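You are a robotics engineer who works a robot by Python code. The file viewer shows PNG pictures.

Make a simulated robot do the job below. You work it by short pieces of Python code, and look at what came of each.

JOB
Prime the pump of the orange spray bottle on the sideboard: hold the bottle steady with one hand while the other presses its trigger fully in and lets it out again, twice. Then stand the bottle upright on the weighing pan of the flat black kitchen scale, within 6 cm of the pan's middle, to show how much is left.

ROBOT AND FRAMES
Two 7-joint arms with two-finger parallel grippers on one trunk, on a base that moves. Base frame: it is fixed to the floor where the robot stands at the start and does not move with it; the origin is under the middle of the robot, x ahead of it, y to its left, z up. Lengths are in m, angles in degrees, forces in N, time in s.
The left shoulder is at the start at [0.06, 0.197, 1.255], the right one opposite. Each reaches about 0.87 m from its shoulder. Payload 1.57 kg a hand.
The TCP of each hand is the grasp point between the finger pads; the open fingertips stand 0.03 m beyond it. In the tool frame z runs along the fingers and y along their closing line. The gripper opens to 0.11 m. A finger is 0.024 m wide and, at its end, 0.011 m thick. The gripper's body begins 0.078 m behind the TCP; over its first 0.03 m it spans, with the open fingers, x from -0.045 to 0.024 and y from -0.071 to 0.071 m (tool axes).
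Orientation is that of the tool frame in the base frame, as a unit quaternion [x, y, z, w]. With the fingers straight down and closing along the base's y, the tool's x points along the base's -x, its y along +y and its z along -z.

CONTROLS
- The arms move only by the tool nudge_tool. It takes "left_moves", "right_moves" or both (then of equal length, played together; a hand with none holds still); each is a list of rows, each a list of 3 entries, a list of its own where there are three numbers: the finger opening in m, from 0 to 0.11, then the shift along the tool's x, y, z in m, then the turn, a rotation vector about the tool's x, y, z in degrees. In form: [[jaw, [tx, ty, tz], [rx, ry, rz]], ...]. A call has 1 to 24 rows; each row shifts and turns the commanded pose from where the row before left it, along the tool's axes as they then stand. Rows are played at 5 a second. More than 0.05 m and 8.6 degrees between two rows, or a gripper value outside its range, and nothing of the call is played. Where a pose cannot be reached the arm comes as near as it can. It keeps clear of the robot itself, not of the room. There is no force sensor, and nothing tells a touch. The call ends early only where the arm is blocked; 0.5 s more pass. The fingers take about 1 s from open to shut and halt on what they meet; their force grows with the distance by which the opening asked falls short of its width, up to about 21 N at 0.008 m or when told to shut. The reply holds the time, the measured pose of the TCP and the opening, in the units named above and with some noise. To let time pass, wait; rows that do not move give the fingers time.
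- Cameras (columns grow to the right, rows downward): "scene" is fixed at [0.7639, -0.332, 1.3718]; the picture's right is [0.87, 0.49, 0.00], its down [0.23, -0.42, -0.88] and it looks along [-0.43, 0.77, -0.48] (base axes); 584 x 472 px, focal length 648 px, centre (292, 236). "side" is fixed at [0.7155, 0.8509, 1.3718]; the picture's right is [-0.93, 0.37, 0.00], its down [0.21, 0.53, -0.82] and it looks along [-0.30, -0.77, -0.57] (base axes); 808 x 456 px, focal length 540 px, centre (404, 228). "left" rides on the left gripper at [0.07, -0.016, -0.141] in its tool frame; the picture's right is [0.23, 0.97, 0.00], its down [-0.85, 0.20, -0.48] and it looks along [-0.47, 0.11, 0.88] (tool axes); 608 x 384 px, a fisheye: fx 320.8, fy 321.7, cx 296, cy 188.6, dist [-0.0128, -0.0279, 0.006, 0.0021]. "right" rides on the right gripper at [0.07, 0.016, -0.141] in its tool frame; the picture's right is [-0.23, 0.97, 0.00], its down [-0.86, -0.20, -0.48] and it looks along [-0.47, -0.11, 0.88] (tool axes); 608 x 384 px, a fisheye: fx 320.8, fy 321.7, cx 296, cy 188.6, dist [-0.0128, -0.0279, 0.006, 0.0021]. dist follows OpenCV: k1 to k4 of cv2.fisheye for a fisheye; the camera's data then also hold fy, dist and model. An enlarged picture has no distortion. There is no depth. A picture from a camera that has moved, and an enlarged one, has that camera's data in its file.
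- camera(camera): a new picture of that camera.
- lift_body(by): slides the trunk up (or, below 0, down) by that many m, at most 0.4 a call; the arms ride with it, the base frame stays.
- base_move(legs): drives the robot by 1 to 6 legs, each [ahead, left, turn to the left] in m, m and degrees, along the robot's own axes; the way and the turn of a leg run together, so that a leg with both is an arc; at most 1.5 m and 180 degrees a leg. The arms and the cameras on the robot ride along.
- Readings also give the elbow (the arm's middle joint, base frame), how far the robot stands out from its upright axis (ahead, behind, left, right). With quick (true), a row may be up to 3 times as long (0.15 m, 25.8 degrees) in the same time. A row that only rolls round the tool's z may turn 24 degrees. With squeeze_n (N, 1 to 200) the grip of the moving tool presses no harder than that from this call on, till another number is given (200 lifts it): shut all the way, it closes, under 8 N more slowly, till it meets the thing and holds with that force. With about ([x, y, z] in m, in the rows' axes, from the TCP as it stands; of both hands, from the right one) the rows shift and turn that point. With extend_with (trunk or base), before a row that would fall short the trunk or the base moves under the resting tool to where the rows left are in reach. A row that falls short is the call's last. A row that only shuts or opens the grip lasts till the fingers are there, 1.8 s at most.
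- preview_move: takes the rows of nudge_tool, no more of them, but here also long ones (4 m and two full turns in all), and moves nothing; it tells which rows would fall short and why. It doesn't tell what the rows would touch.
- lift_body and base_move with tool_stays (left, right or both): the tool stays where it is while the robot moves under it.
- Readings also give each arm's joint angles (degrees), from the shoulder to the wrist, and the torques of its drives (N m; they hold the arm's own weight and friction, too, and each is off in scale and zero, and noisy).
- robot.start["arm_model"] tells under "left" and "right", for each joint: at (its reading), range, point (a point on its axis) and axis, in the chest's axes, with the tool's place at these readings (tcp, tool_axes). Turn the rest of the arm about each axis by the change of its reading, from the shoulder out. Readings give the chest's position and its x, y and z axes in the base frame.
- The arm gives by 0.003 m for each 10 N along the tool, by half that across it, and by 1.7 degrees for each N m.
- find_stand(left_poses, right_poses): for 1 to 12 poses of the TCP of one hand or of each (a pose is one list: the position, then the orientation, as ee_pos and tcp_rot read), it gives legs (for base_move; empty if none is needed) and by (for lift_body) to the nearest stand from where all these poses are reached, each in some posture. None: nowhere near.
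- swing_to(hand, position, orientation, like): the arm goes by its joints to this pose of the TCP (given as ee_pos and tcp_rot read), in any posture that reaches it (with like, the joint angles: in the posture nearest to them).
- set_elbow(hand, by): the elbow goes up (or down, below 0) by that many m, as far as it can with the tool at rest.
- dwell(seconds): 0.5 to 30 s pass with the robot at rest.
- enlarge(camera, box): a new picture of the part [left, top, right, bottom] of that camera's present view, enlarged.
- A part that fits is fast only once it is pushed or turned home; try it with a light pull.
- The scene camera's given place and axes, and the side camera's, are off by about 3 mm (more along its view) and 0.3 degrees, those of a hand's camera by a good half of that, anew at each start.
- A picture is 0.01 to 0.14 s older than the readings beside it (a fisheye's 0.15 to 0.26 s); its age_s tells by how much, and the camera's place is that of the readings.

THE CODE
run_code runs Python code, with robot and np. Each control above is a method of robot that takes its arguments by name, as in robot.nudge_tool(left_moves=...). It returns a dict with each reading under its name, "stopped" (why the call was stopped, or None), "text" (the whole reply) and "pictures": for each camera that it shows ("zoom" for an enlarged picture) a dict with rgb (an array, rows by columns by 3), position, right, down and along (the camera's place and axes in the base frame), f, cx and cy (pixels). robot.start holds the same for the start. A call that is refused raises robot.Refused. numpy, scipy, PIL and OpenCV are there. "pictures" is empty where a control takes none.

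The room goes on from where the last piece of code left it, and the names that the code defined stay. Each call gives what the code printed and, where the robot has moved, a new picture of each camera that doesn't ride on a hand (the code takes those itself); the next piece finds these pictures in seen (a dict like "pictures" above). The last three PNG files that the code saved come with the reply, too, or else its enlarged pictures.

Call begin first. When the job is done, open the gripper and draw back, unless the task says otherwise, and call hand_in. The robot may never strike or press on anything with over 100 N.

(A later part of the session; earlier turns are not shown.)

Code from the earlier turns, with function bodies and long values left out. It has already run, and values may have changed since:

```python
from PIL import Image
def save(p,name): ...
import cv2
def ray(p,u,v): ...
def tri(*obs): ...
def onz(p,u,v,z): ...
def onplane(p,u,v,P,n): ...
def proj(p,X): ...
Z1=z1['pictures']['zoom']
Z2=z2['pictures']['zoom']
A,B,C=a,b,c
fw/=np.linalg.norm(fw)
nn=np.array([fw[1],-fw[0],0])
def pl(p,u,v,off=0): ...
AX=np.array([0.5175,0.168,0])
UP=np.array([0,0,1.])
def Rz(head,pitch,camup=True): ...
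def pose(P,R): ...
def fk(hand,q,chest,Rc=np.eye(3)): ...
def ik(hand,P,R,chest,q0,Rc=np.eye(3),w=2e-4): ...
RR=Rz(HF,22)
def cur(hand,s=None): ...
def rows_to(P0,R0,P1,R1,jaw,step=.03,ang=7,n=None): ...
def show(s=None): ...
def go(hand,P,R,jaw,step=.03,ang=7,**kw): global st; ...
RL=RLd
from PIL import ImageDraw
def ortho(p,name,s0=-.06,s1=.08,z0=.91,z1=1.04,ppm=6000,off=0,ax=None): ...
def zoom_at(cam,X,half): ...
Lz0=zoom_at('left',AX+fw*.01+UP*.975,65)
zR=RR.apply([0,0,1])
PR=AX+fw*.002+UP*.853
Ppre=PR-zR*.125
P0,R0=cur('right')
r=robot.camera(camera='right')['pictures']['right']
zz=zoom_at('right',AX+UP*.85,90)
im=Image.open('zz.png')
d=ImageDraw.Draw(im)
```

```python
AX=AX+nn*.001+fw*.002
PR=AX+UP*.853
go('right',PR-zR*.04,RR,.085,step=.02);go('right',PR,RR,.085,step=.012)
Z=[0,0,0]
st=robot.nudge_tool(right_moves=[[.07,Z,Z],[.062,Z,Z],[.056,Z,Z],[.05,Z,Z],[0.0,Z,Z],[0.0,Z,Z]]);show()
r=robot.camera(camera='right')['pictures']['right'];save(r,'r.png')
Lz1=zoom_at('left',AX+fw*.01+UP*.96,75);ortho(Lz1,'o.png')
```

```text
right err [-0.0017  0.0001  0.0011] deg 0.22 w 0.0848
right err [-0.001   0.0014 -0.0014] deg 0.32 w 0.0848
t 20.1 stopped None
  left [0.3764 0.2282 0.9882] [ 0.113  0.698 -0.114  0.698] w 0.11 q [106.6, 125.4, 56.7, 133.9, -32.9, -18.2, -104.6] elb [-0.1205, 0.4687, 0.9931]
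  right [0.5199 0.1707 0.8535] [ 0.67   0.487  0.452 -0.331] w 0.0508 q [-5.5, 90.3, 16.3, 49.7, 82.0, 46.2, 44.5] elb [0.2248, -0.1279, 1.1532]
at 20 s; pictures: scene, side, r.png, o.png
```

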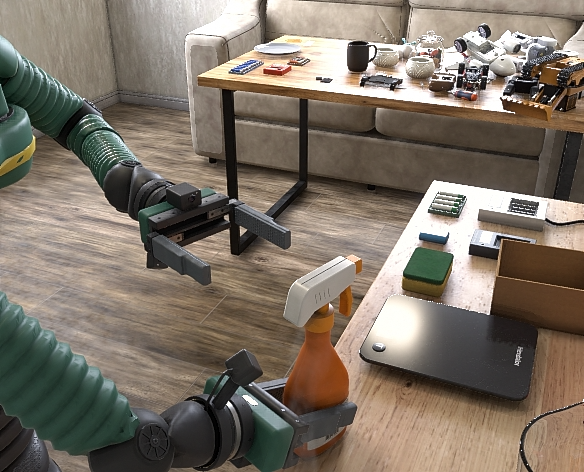

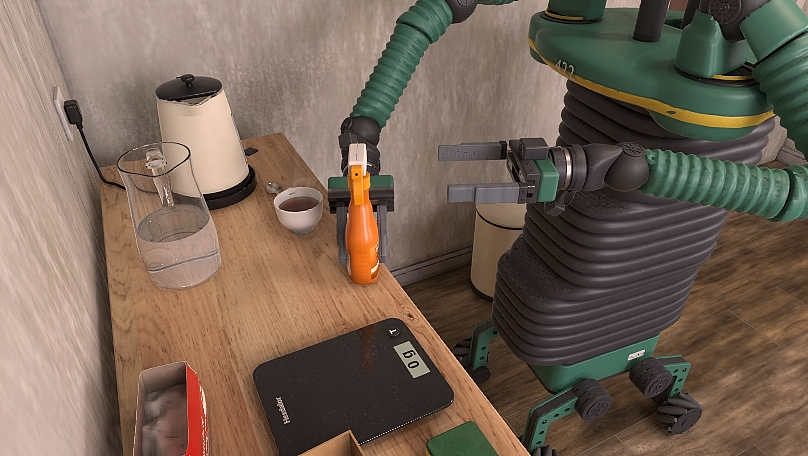

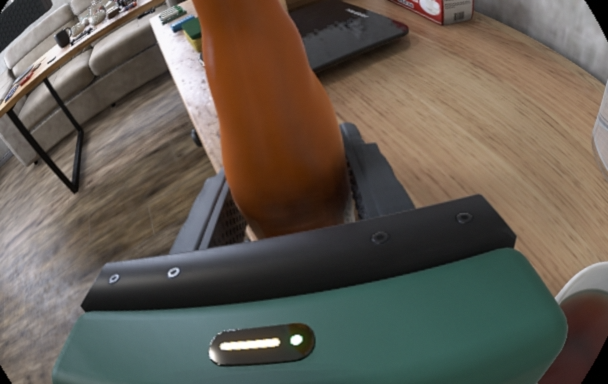

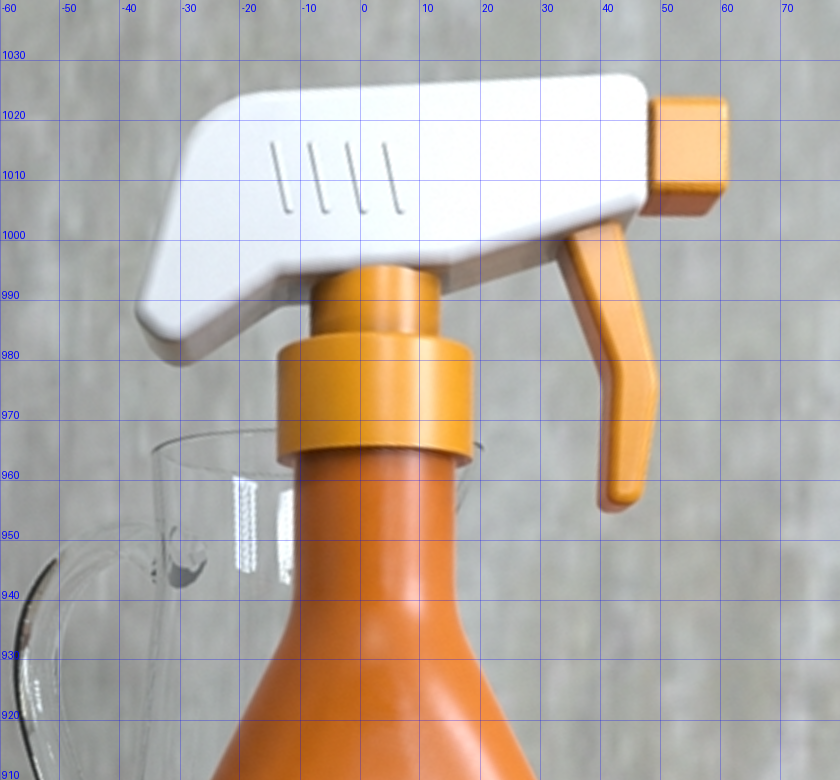

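```python
def PLs(s,z=.957,n=-.008):return AX+fw*s+UP*z+nn*n
def rel(P):return np.array([(P-AX)@fw,(P-AX)@nn,P[2]])
P0,R0=cur('left')
print(robot.preview_move(left_moves=rows_to(P0,R0,PLs(.017),RL,.085))['text'])
go('left',PLs(.017,n=-.13),RL,.085);go('left',PLs(.017,n=-.06),RL,.085,step=.015);show()
l=robot.camera(camera='left')['pictures']['left'];save(l,'l.png')
Lz1=zoom_at('left',AX+fw*.015+UP*.97,100);ortho(Lz1,'o.png')
print(rel(cur('left')[0]))
```

```text
every row is in reach
left err [ 0.0014 -0.0002 -0.0005] deg 0.3 w 0.0849
left err [0.0002 0.0005 0.0003] deg 0.41 w 0.0849
t 22.3 stopped None
  left [0.4677 0.2051 0.9573] [ 0.113  0.699 -0.109  0.698] w 0.0849 q [86.9, 135.1, 70.2, 115.3, -31.9, -17.1, -107.5] elb [-0.0377, 0.4378, 0.9597]
  right [0.52   0.1708 0.8535] [ 0.67   0.487  0.452 -0.331] w 0.0507 q [-5.5, 90.3, 16.3, 49.7, 82.0, 46.1, 44.4] elb [0.2279, -0.13, 1.1504]
[ 0.0176 -0.0599  0.9573]
at 22 s; pictures: scene, side, l.png, o.png
```

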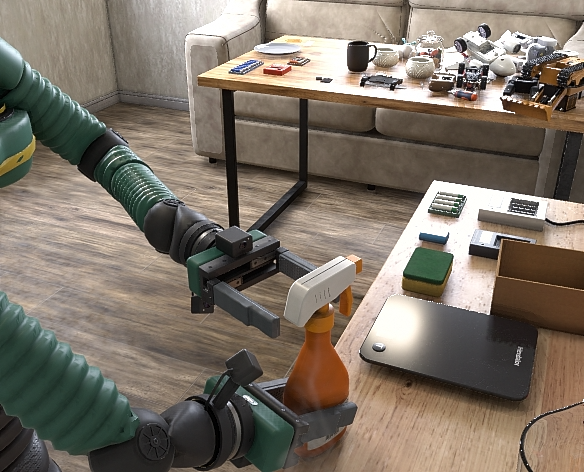

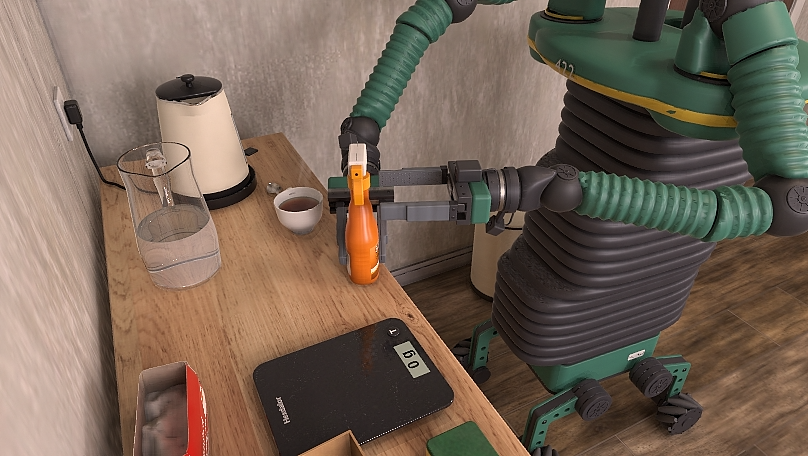

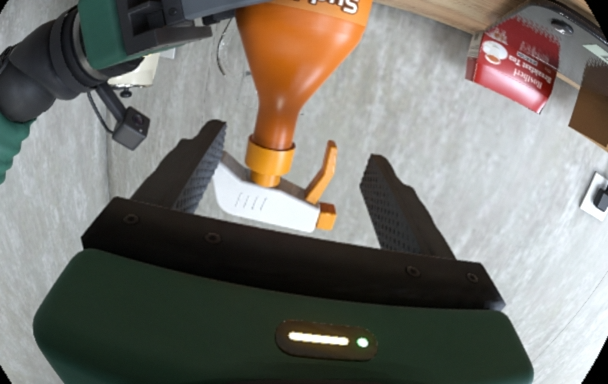

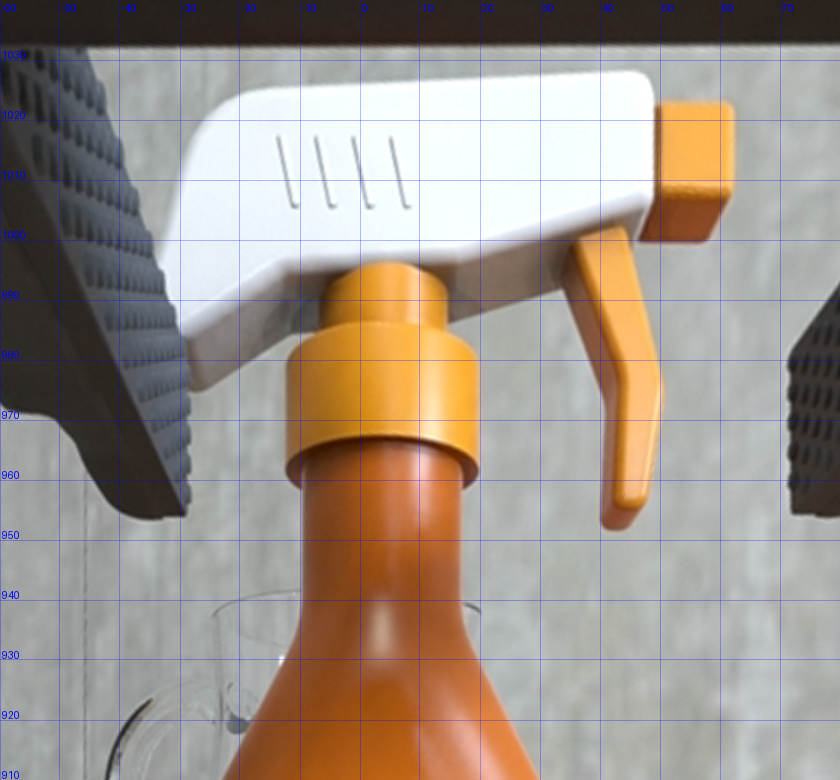

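```python
go('left',PLs(.0185,z=.956,n=-.008),RL,.085,step=.012)
st=robot.nudge_tool(left_moves=[[.076,Z,Z],[.068,Z,Z],[.068,Z,Z]]);show()
print(rel(cur('left')[0]))
def look(tag=''):
    global Lz,Sz
    Lz=zoom_at('left',AX+fw*.018+UP*.965,100);ortho(Lz,'o%s.png'%tag,z0=.92,z1=1.02)
    Sz=robot.enlarge(camera='scene',box=[265,245,385,350])['pictures']['zoom'];save(Sz,'s%s.png'%tag)
look()
```

```text
left err [-0.0001 -0.0008 -0.0009] deg 0.43 w 0.0849
t 24.9 stopped None
  left [0.5157 0.1892 0.9547] [ 0.113  0.697 -0.115  0.699] w 0.0679 q [73.8, 136.3, 80.0, 105.5, -32.1, -15.9, -105.4] elb [0.0107, 0.4204, 0.9603]
  right [0.52   0.1709 0.8535] [ 0.67   0.487  0.452 -0.331] w 0.0507 q [-5.5, 90.3, 16.3, 49.7, 82.0, 46.1, 44.4] elb [0.2279, -0.13, 1.1504]
[ 0.0176 -0.0094  0.9547]
at 25 s; pictures: scene, side, o.png, s.png
```

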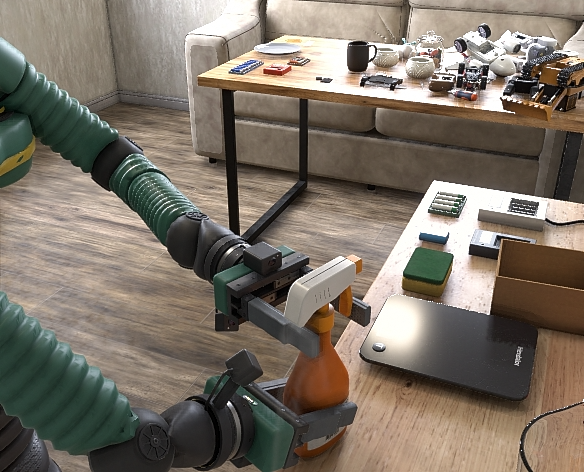

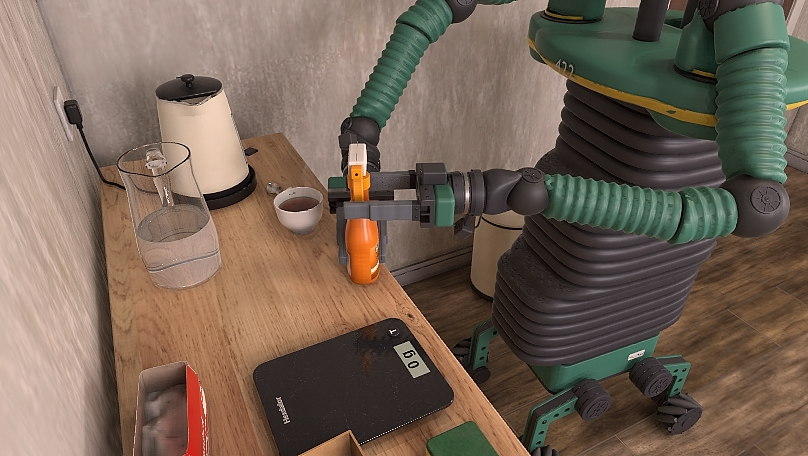

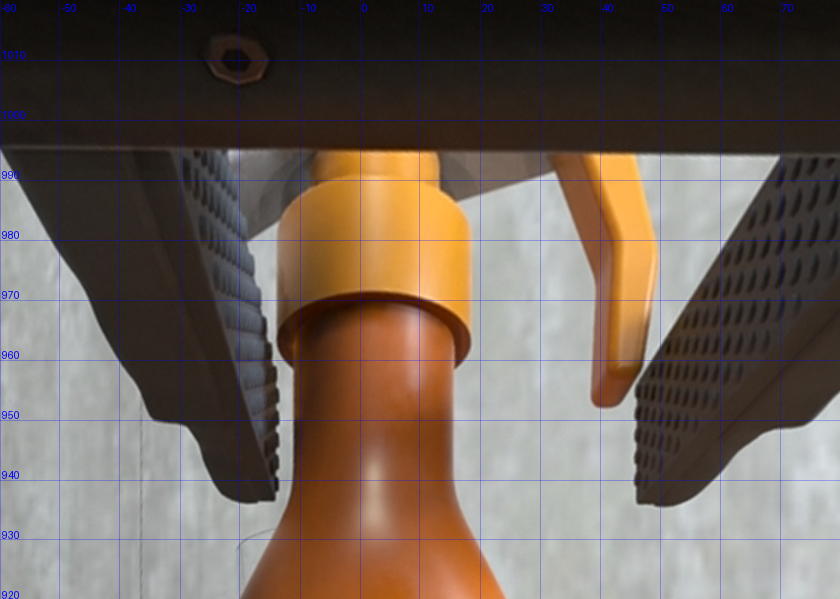

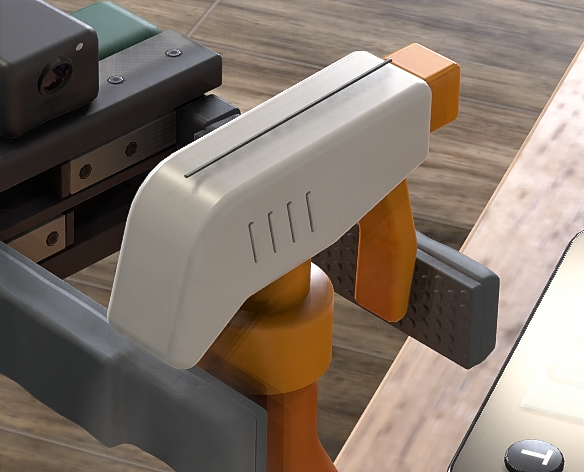

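```python
def lrow(j,ds=0,dz=0):return [j,[-dz,ds,0],Z]
st=robot.nudge_tool(left_moves=[lrow(.062,0,.002),lrow(.058,-.001),lrow(.054,-.0015),lrow(.050,-.0015),lrow(.050)])
print(st['left_width'],rel(cur('left')[0]),rel(cur('right')[0]),st['stopped'])
look()
```

```text
0.0544 [ 0.0157 -0.0082  0.954 ] [0.0017 0.0008 0.8521] None
at 26 s; pictures: scene, side, o.png, s.png
```

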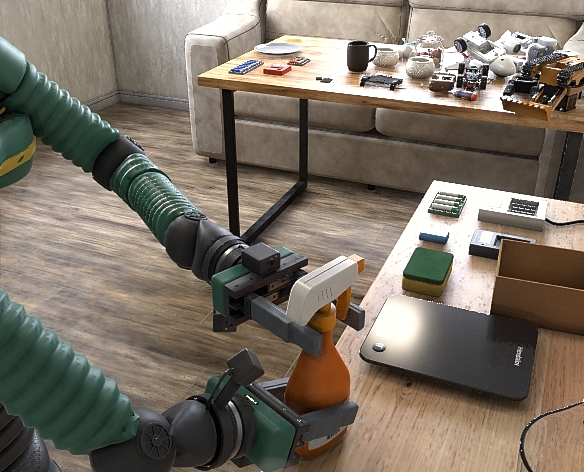

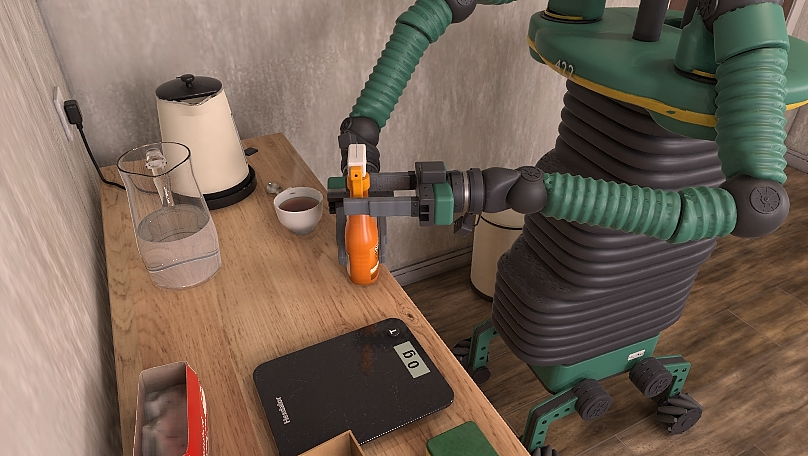

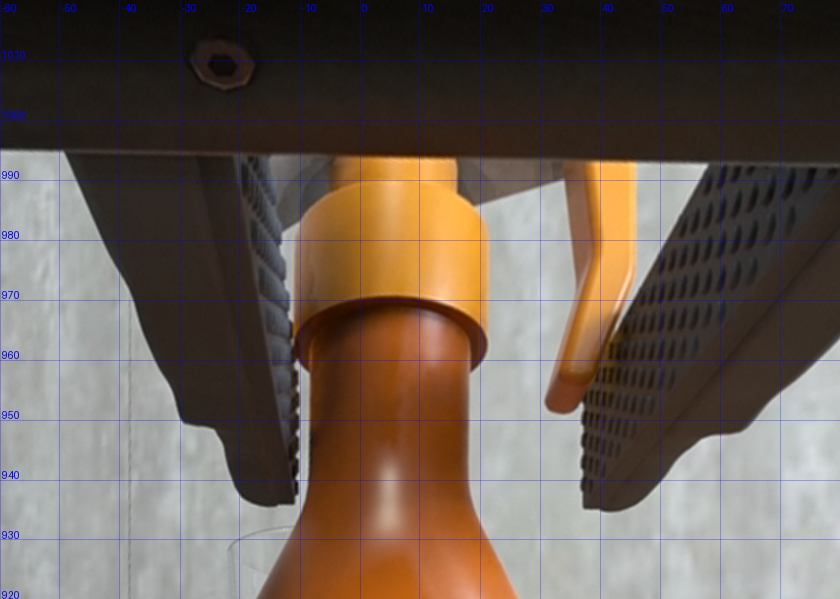

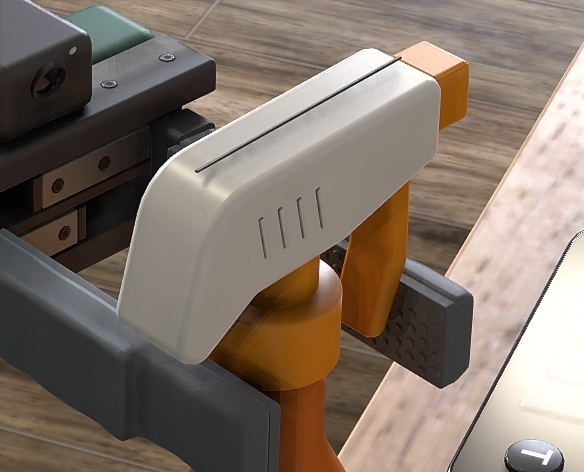

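```python
st=robot.nudge_tool(left_moves=[lrow(.050,-.002,.001),lrow(.046,-.0015),lrow(.042,-.0015),lrow(.042),lrow(.042)])
print(st['left_width'],rel(cur('left')[0]),rel(cur('right')[0]),st['stopped'])
look('1')
st=robot.nudge_tool(left_moves=[lrow(.038,-.001),lrow(.034,-.0005),lrow(.034),lrow(.034)])
print(st['left_width'],rel(cur('left')[0]),rel(cur('right')[0]),st['stopped'])
look('2')
```

```text
0.0496 [ 0.0095 -0.0068  0.9563] [-0.0006  0.      0.8532] None
0.0494 [ 0.0092 -0.0075  0.9555] [-0.0007  0.      0.8533] None
at 28 s; pictures: scene, side, s1.png, o2.png, s2.png
```

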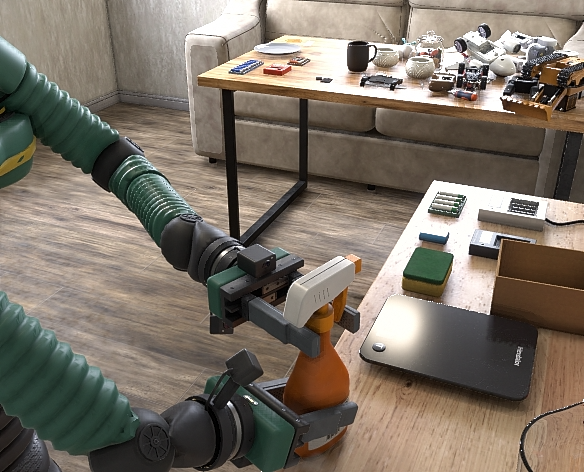

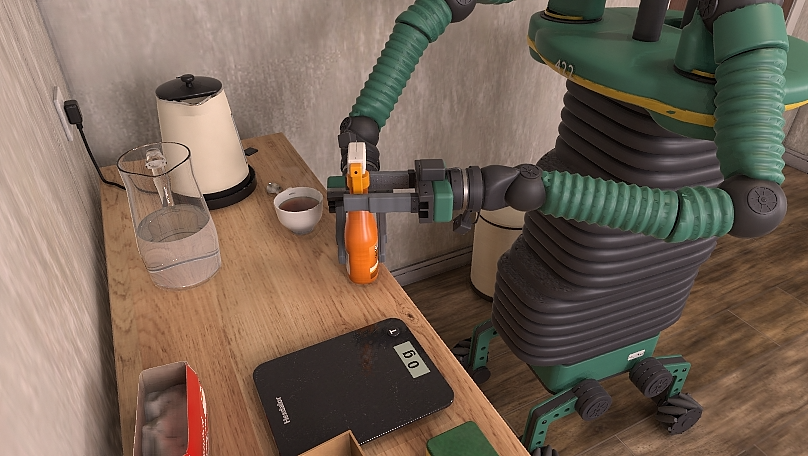

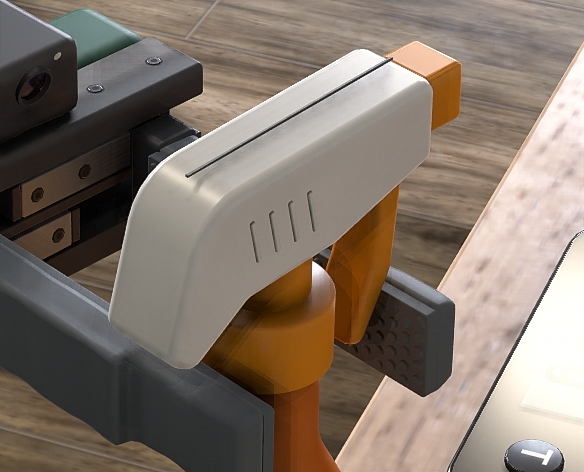

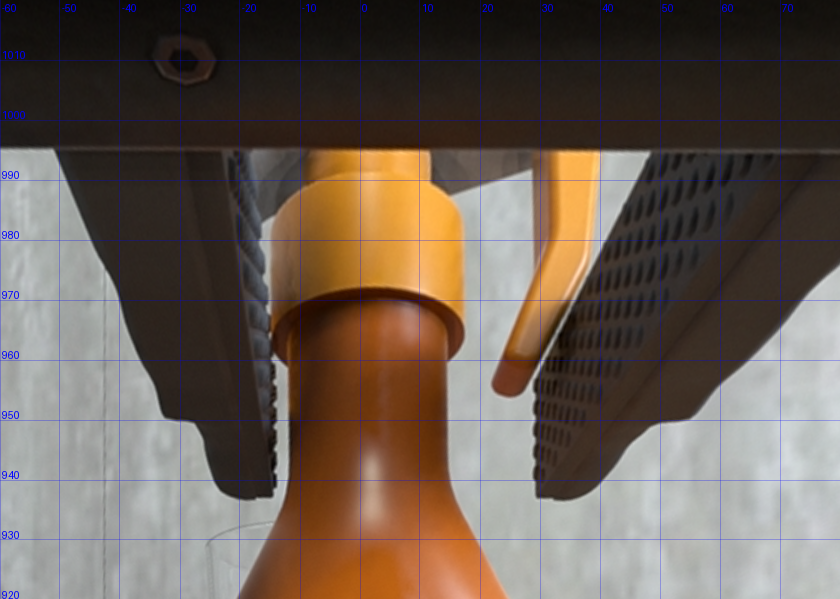

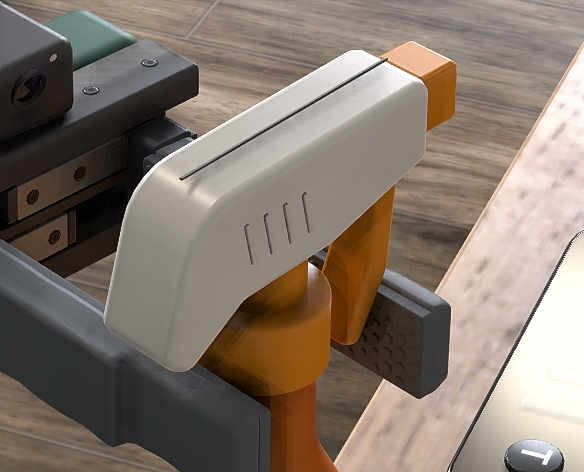

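```python
def gap():
    p=zoom_at('left',AX+fw*.018+UP*.96,60)
    s0,s1,z0,z1,ppm=-.02,.055,.94,.985,10000
    W=int((s1-s0)*ppm);H=int((z1-z0)*ppm)
    s,z=np.meshgrid(s0+np.arange(W)/ppm,z1-np.arange(H)/ppm)
    X=AX+s[...,None]*fw+z[...,None]*UP-p['position']
    u=p['cx']+p['f']*(X@p['right'])/(X@p['along']);v=p['cy']+p.get('fy',p['f'])*(X@p['down'])/(X@p['along'])
    im=cv2.remap(np.asarray(p['rgb']).astype(np.uint8),u.astype(np.float32),v.astype(np.float32),cv2.INTER_CUBIC)
    m=(im[...,0].astype(int)-im[...,2]>35).astype(np.uint8);m=cv2.morphologyEx(m,cv2.MORPH_OPEN,np.ones((5,5),np.uint8))
    n,lab,stt,cen=cv2.connectedComponentsWithStats(m);idx=sorted(np.argsort(-stt[1:,4])[:2]+1,key=lambda i:cen[i][0])
    col=stt[idx[0],0]+stt[idx[0],2];tip=stt[idx[1],0]
    return round((tip-col)/10,1),im
ims=[]
g,im=gap();ims.append(im);print('now',st['left_width'],g)
for j in (.044,.048,.045,.042,.036):
    st=robot.nudge_tool(left_moves=[lrow(j),lrow(j),lrow(j),lrow(j)])
    g,im=gap();ims.append(im);print(j,st['left_width'],'force~',round(min(21,(st['left_width']-j)/.008*21),1),'gap tip-collar mm',g)
Image.fromarray(np.vstack([np.hstack(ims[:3]),np.hstack(ims[3:])])).resize((1125,450)).save('g.png')
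```

```text
now 0.0494 4.4
0.044 0.0494 force~ 14.2 gap tip-collar mm 4.5
0.048 0.0517 force~ 9.7 gap tip-collar mm 7.2
0.045 0.0494 force~ 11.6 gap tip-collar mm 4.5
0.042 0.0493 force~ 19.2 gap tip-collar mm 4.5
0.036 0.0493 force~ 21 gap tip-collar mm 4.5
at 34 s; pictures: scene, side, g.png
```

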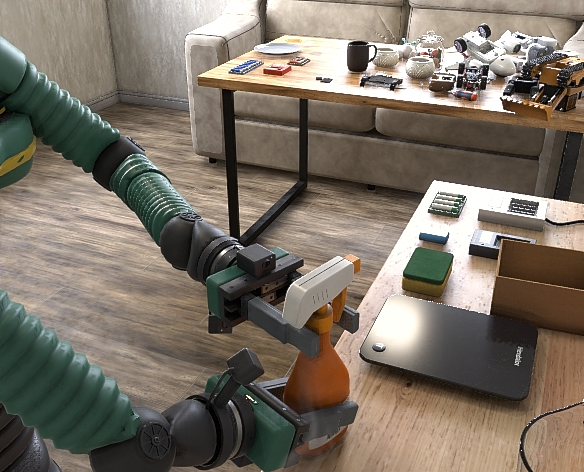

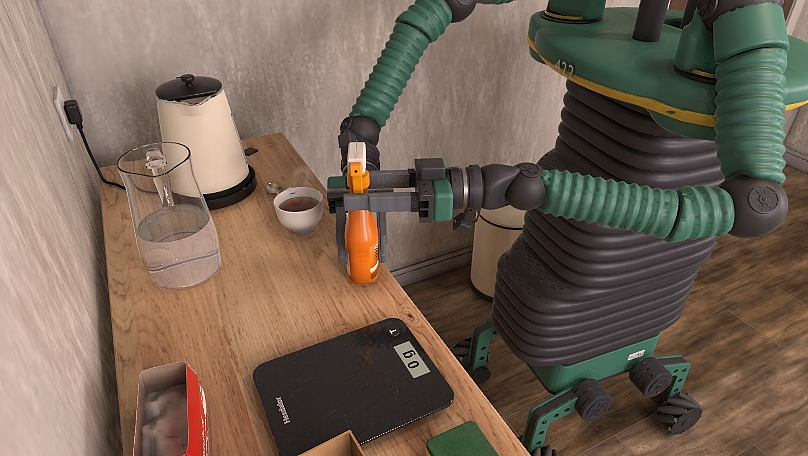

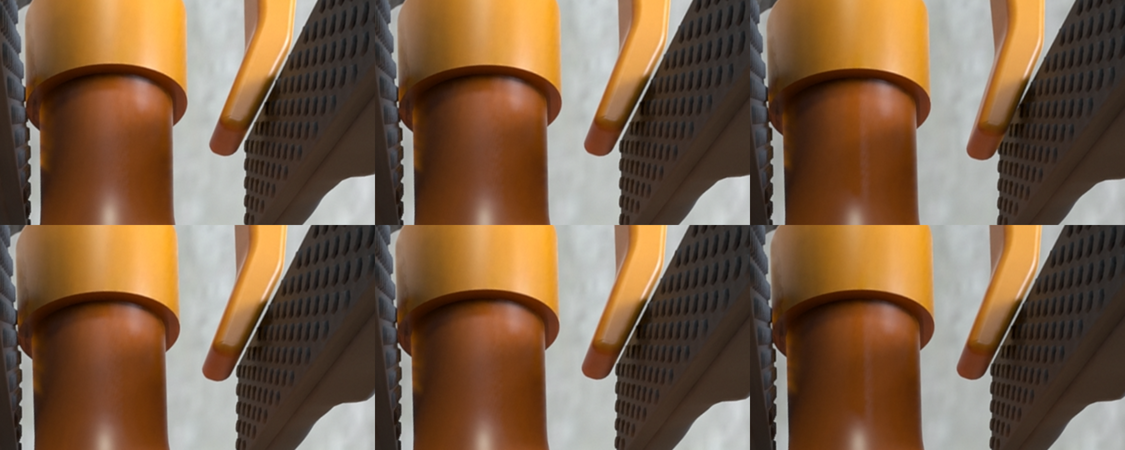

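```python
print(rel(cur('left')[0]))
st=robot.nudge_tool(left_moves=[lrow(.046,.001),lrow(.051,.002),lrow(.056,.0025),lrow(.061,.002),lrow(.066,.0015),lrow(.072,.001),lrow(.072),lrow(.072)])
st=robot.dwell(seconds=1.0)
print(st['left_width'],st['right_width'],rel(cur('left')[0]),rel(cur('right')[0]),gap()[0])
look()
```

```text
[ 0.0075 -0.0079  0.9563]
0.0724 0.0508 [ 0.0175 -0.0088  0.9583] [ 0.0001 -0.0001  0.8531] 16.1
at 37 s; pictures: scene, side, o.png, s.png
```

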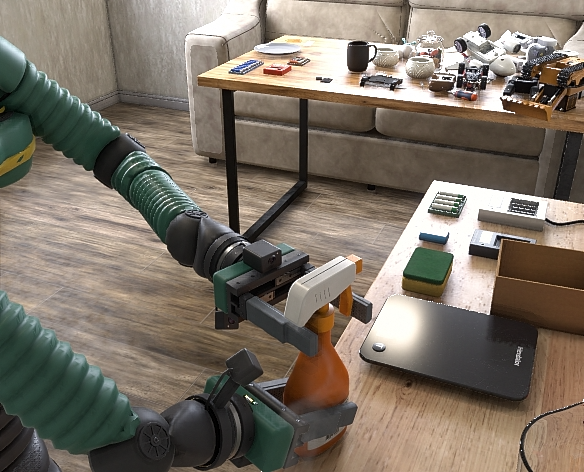

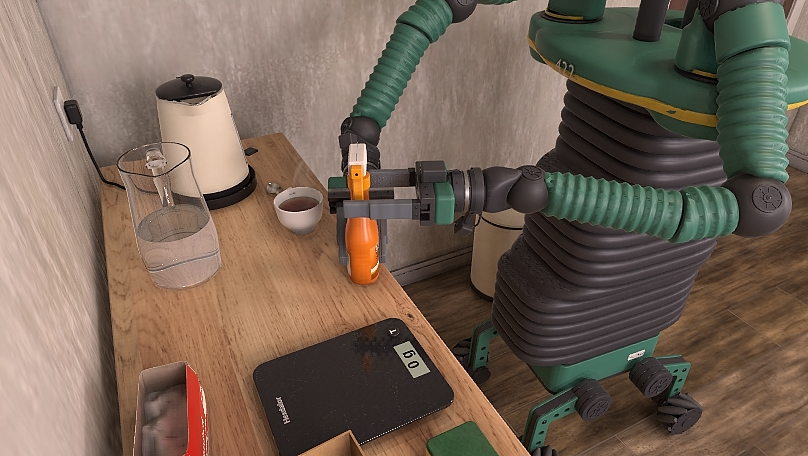

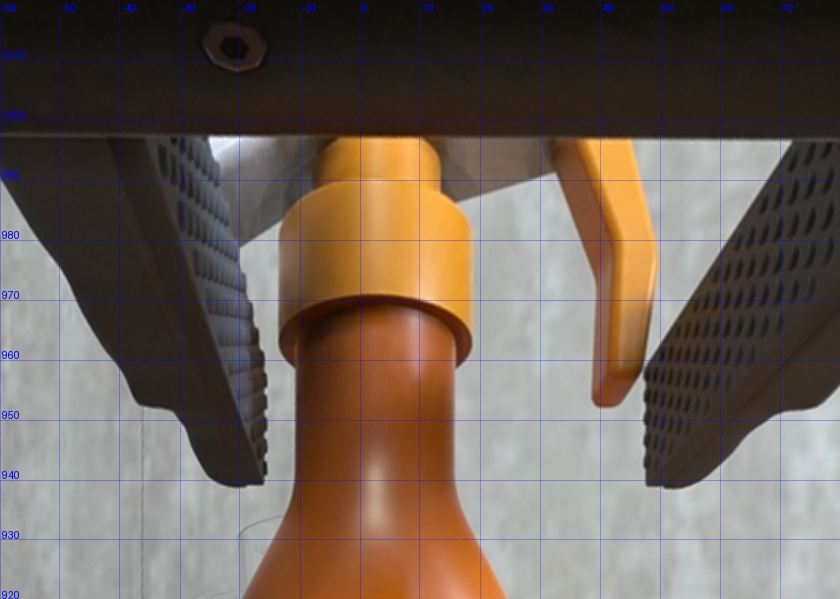

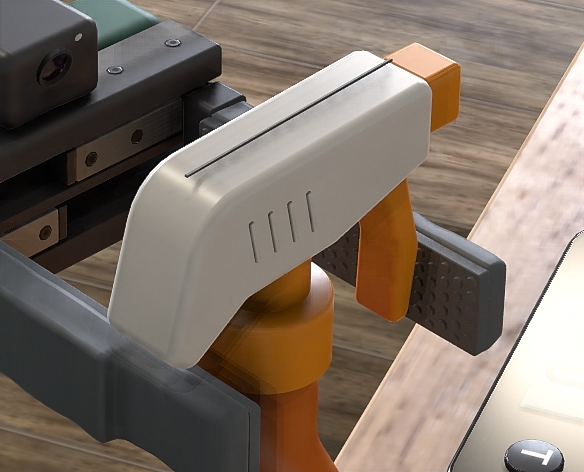

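```python
st=robot.nudge_tool(left_moves=[lrow(.066,0,-.002),lrow(.062,-.0005),lrow(.058,-.0012),lrow(.054,-.0016),lrow(.050,-.0016),lrow(.046,-.0014),lrow(.042,-.0005),lrow(.037),lrow(.037),lrow(.037),lrow(.037)])
print(st['left_width'],st['right_width'],rel(cur('left')[0]),rel(cur('right')[0]),gap()[0],st['stopped'])
look()
```

```text
0.0496 0.0508 [ 0.0109 -0.0077  0.955 ] [0.0003 0.0002 0.8532] 4.4 None
at 40 s; pictures: scene, side, o.png, s.png
```

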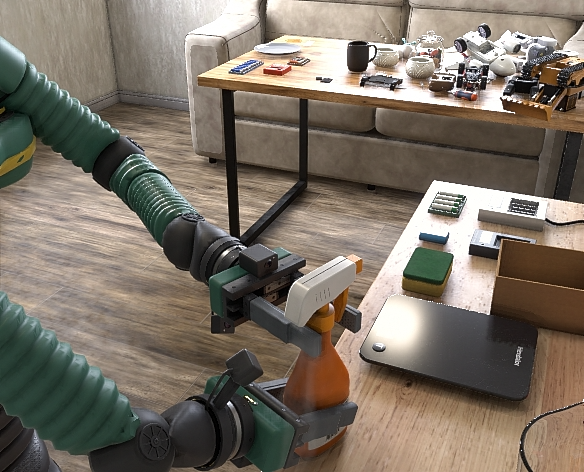

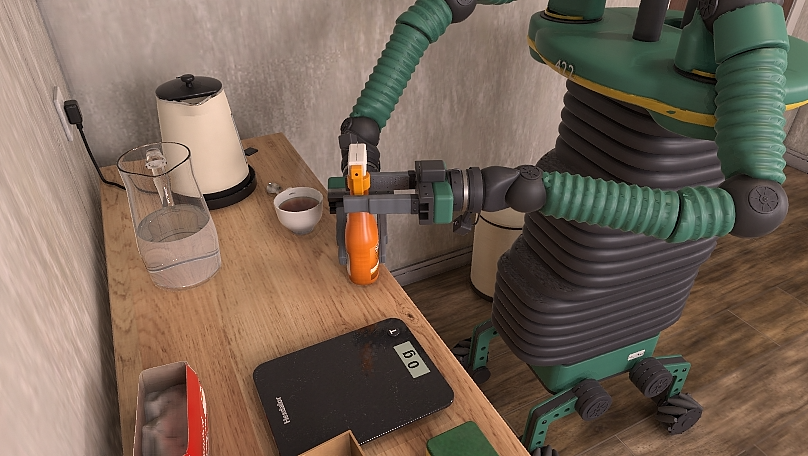

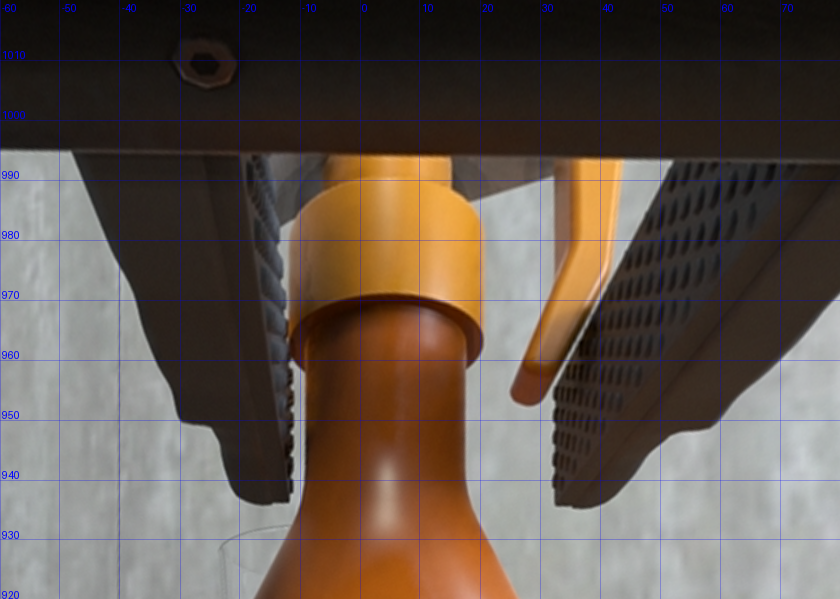

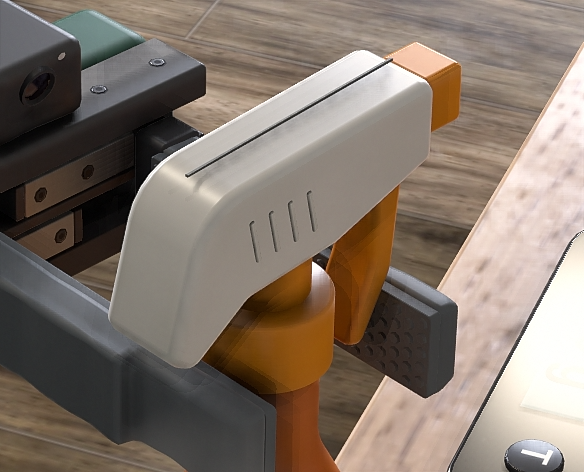

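```python
st=robot.nudge_tool(left_moves=[lrow(.046,.0003),lrow(.051,.0015),lrow(.056,.002),lrow(.061,.002),lrow(.066,.001),lrow(.074,.0005),lrow(.085),lrow(.085)])
st=robot.dwell(seconds=1.0)
print(st['left_width'],st['right_width'],rel(cur('left')[0]),rel(cur('right')[0]))
look()
go('left',PLs(.018,z=.956,n=-.07),RL,.085,step=.015)
go('left',PLs(.03,z=.975,n=-.14),RL,.085);show()
Lz1=zoom_at('left',AX+fw*.01+UP*.96,75);ortho(Lz1,'o3.png')
```

```text
0.0847 0.0508 [ 0.0178 -0.0085  0.9554] [-0.0001  0.      0.8531]
left err [-0.0006 -0.0005  0.0015] deg 0.19 w 0.0847
left err [ 0.0014  0.0001 -0.0003] deg 0.24 w 0.0847
t 46.4 stopped None
  left [0.397  0.2421 0.9747] [ 0.111  0.698 -0.114  0.698] w 0.0847 q [105.2, 127.6, 59.2, 128.4, -33.8, -14.6, -103.6] elb [-0.1143, 0.4615, 0.9804]
  right [0.5189 0.1695 0.8531] [ 0.671  0.487  0.452 -0.33 ] w 0.0508 q [-5.6, 90.4, 16.2, 49.6, 82.0, 46.1, 44.6] elb [0.2274, -0.1262, 1.1507]
at 46 s; pictures: scene, side, o.png, s.png, o3.png
```

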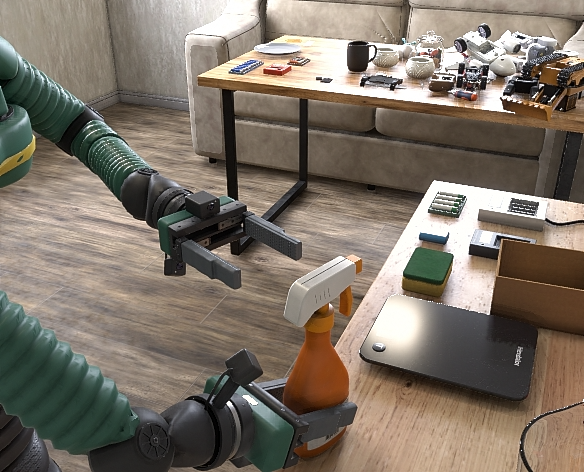

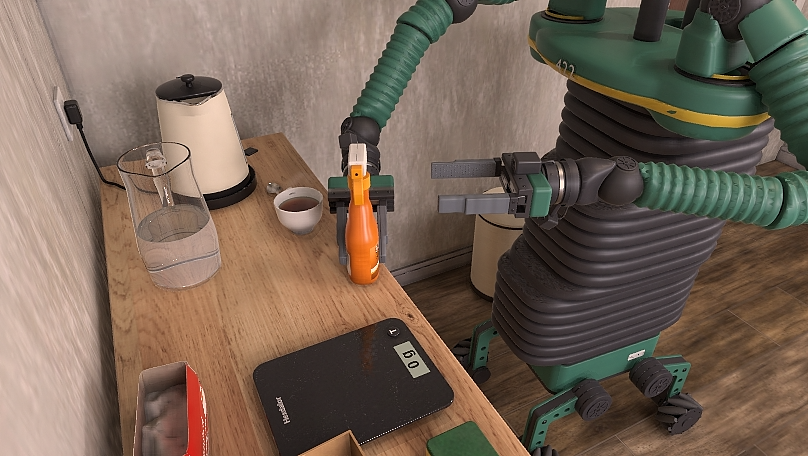

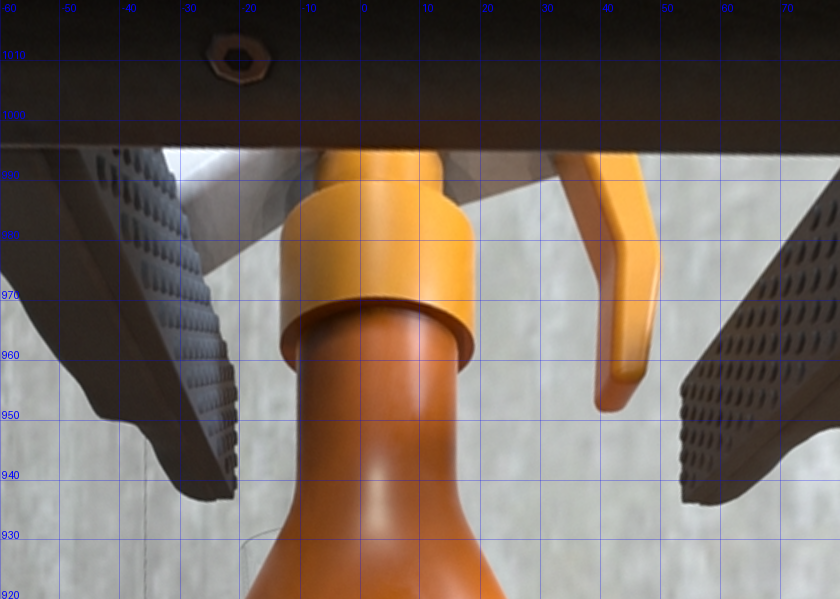

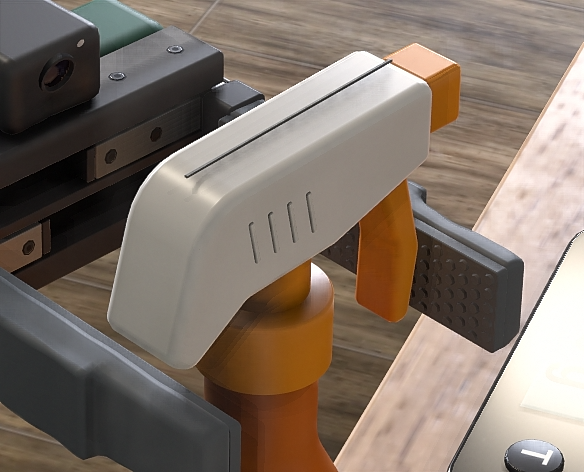

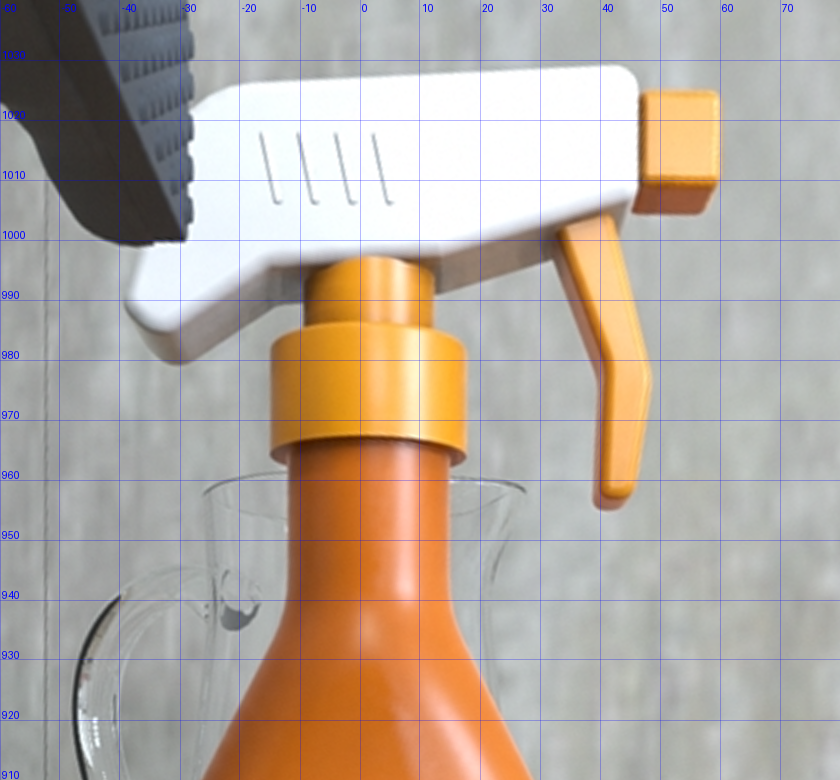

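```python
Sc=robot.enlarge(camera='scene',box=[345,270,555,440])['pictures']['zoom'];save(Sc,'sc.png')
Dc=robot.enlarge(camera='side',box=[225,290,505,456])['pictures']['zoom'];save(Dc,'dc.png')
print('knot',tri((Z1,445,300),(C,565,45)))
PR0,RR0=cur('right')
go('right',PR0+UP*.055,RR0,0.0,step=.011);show()
```

```text
knot (array([0.5373, 0.3179, 0.8073]), [0.0435, 0.0435])
right err [ 0.0003 -0.0004 -0.0007] deg 0.2 w 0.0508
t 47.9 stopped None
  left [0.3972 0.2421 0.9745] [ 0.111  0.698 -0.113  0.698] w 0.0847 q [105.5, 127.9, 59.2, 128.4, -33.1, -14.2, -104.5] elb [-0.1125, 0.4639, 0.9797]
  right [0.5192 0.1691 0.9074] [ 0.672  0.487  0.451 -0.329] w 0.0508 q [-4.2, 80.1, 16.6, 60.3, 83.4, 44.9, 44.1] elb [0.2292, -0.1371, 1.207]
at 48 s; pictures: scene, side, sc.png, dc.png
```

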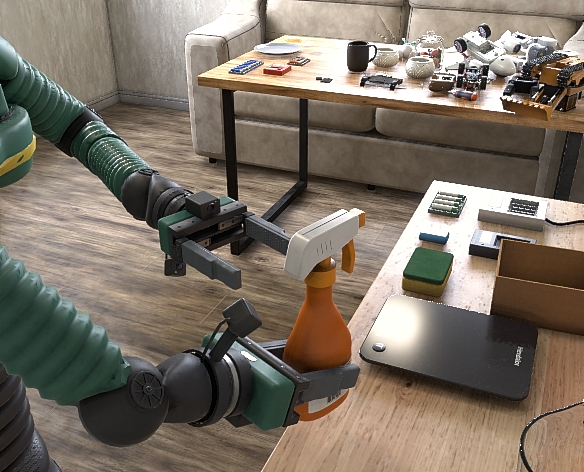

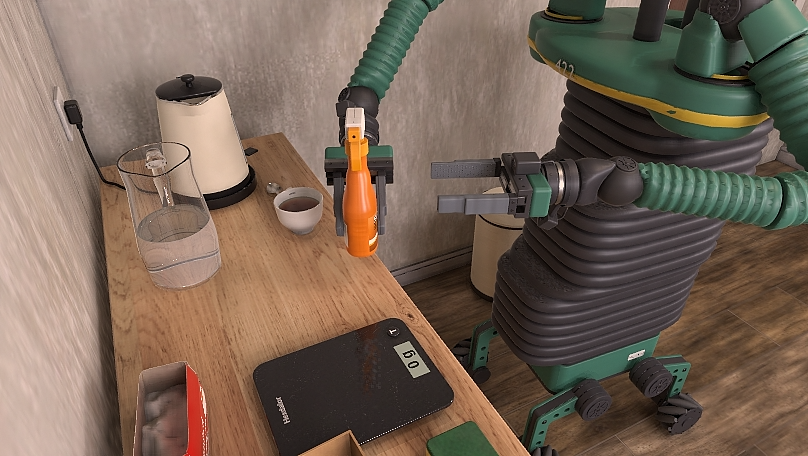

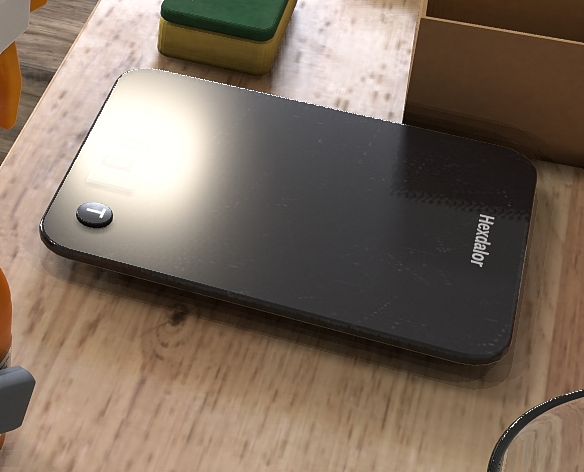

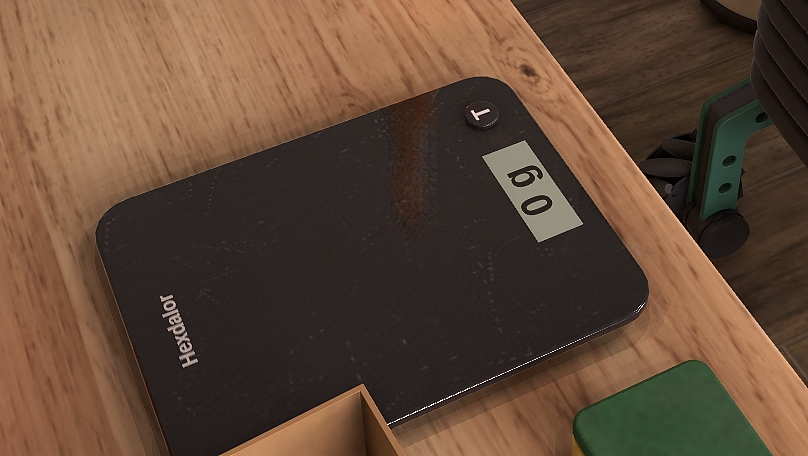

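```python
print('T',tri((Sc,95,212),(Dc,481,113)));print('logo H',tri((Sc,486,216),(Dc,190,364)),'logo r',tri((Sc,477,266),(Dc,166,294)))
def top(p,z,x0,x1,y0,y1,ppm=1500):
    x,y=np.meshgrid(np.arange(x0,x1,1/ppm),np.arange(y0,y1,1/ppm));X=np.stack([x,y,np.full_like(x,z)],-1)-p['position']
    u=p['cx']+p['f']*(X@p['right'])/(X@p['along']);v=p['cy']+p.get('fy',p['f'])*(X@p['down'])/(X@p['along'])
    return cv2.remap(np.asarray(p['rgb']).astype(np.uint8),u.astype(np.float32),v.astype(np.float32),cv2.INTER_LINEAR)
def hp(im):
    g=im.astype(np.float32).mean(-1);return cv2.GaussianBlur(g,(0,0),1.2)-cv2.GaussianBlur(g,(0,0),7)
for z in np.arange(.785,.81,.003):
    a_=hp(top(Sc,z,.56,.69,.25,.295));b_=hp(top(Dc,z,.556,.694,.25,.295))
    m=cv2.matchTemplate(b_,a_[:b_.shape[0],:],cv2.TM_CCOEFF_NORMED);print(round(z,3),m.max().round(2),m.argmax())
print('bottle foot',onplane(Z2,400,413,AX+fw*.038,fw))
Image.fromarray(np.hstack([top(Sc,.816,.47,.76,.27,.53),top(Dc,.816,.47,.76,.27,.53)])).save('t.png')
```

```text
T (array([0.5279, 0.337 , 0.8198]), [0.0018, 0.0018])
logo H (array([0.696 , 0.4299, 0.8179]), [0.0027, 0.0027]) logo r (array([0.6996, 0.3895, 0.818 ]), [0.0019, 0.0019])
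0.785 0.09 11
0.788 0.09 10
0.791 0.1 11
0.794 0.16 11
0.797 0.27 11
0.8 0.48 12
0.803 0.33 12
0.806 0.38 12
0.809 0.28 12
bottle foot [0.5313 0.2056 0.8025]
at 48 s; pictures: t.png
```

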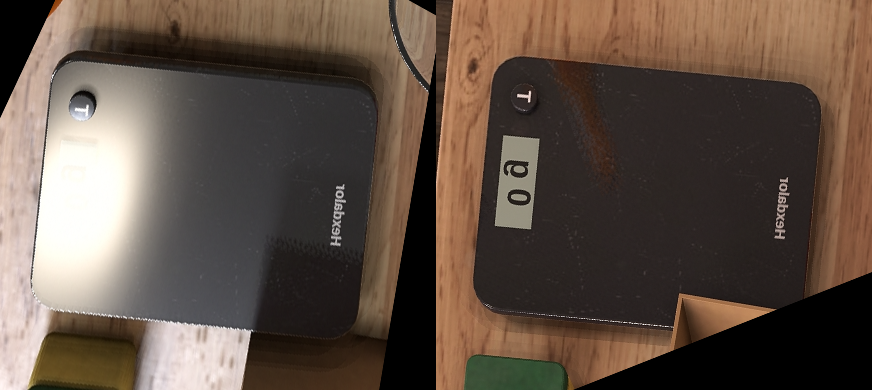

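```python
go('left',np.array([0.36,0.34,1.07]),RL,.085)
st=robot.base_move(legs=[[0.06,0.228,0]]);show();print(st['robot x, y, heading'],st['stands out'])
```

```text
left err [-0.0006 -0.001  -0.0012] deg 0.57 w 0.0847
t 51.8 stopped None
  left [0.4175 0.5727 1.0675] [ 0.109  0.697 -0.113  0.699] w 0.0847 q [114.7, 107.5, 71.9, 135.8, -21.8, -5.8, -93.4] elb [-0.1104, 0.734, 1.0836]
  right [0.5798 0.4022 0.9072] [ 0.671  0.488  0.452 -0.327] w 0.0508 q [-4.1, 80.4, 16.7, 60.0, 83.4, 45.1, 43.9] elb [0.2901, 0.0903, 1.2031]
[-0.0794, 0.2538, 0.1] [0.704, 0.316, 0.561, 0.307]
at 52 s; pictures: scene, side
```

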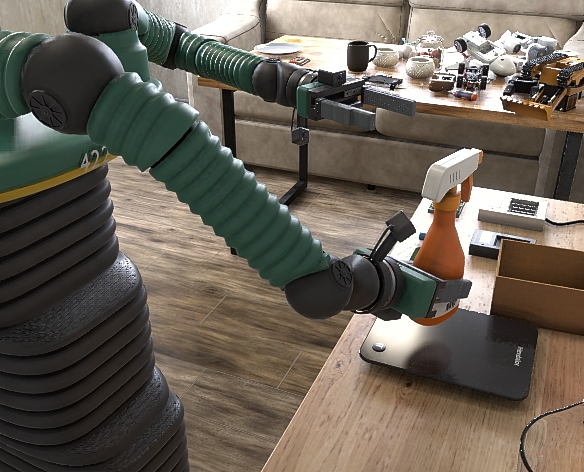

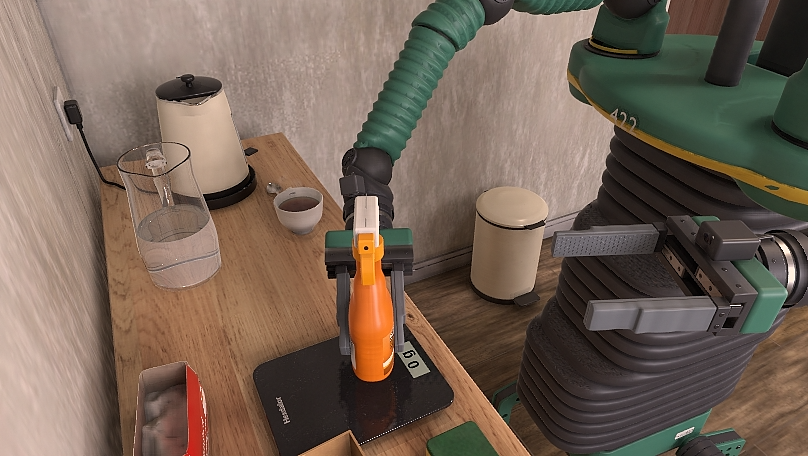

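```python
PT=np.array([0.617,0.401,0.907])
print(robot.preview_move(right_moves=rows_to(*cur('right'),PT-UP*.04,RR0,0.0))['text'])
go('right',PT,RR0,0.0,step=.01)
go('right',PT*[1,1,0]+UP*.876,RR0,0.0,step=.007);show()
def look2():
    global Sc,Dc
    Sc=robot.enlarge(camera='scene',box=[370,150,580,410])['pictures']['zoom'];save(Sc,'sc.png')
    Dc=robot.enlarge(camera='side',box=[235,290,475,450])['pictures']['zoom'];save(Dc,'dc.png')
look2()
```

```text
every row is in reach
right err [-0.0001 -0.0071  0.0009] deg 0.16 w 0.0508
right err [-0.0011  0.0024 -0.0006] deg 0.16 w 0.0508
t 55.9 stopped None
  left [0.4192 0.5668 1.0683] [ 0.112  0.698 -0.111  0.699] w 0.0847 q [114.8, 107.5, 71.9, 135.7, -21.8, -5.5, -93.4] elb [-0.1144, 0.7344, 1.0844]
  right [0.6159 0.4034 0.8754] [ 0.671  0.487  0.451 -0.331] w 0.0508 q [-9.6, 96.9, 11.4, 28.2, 75.5, 50.5, 62.6] elb [0.2755, 0.1163, 1.115]
at 56 s; pictures: scene, side, sc.png, dc.png
```

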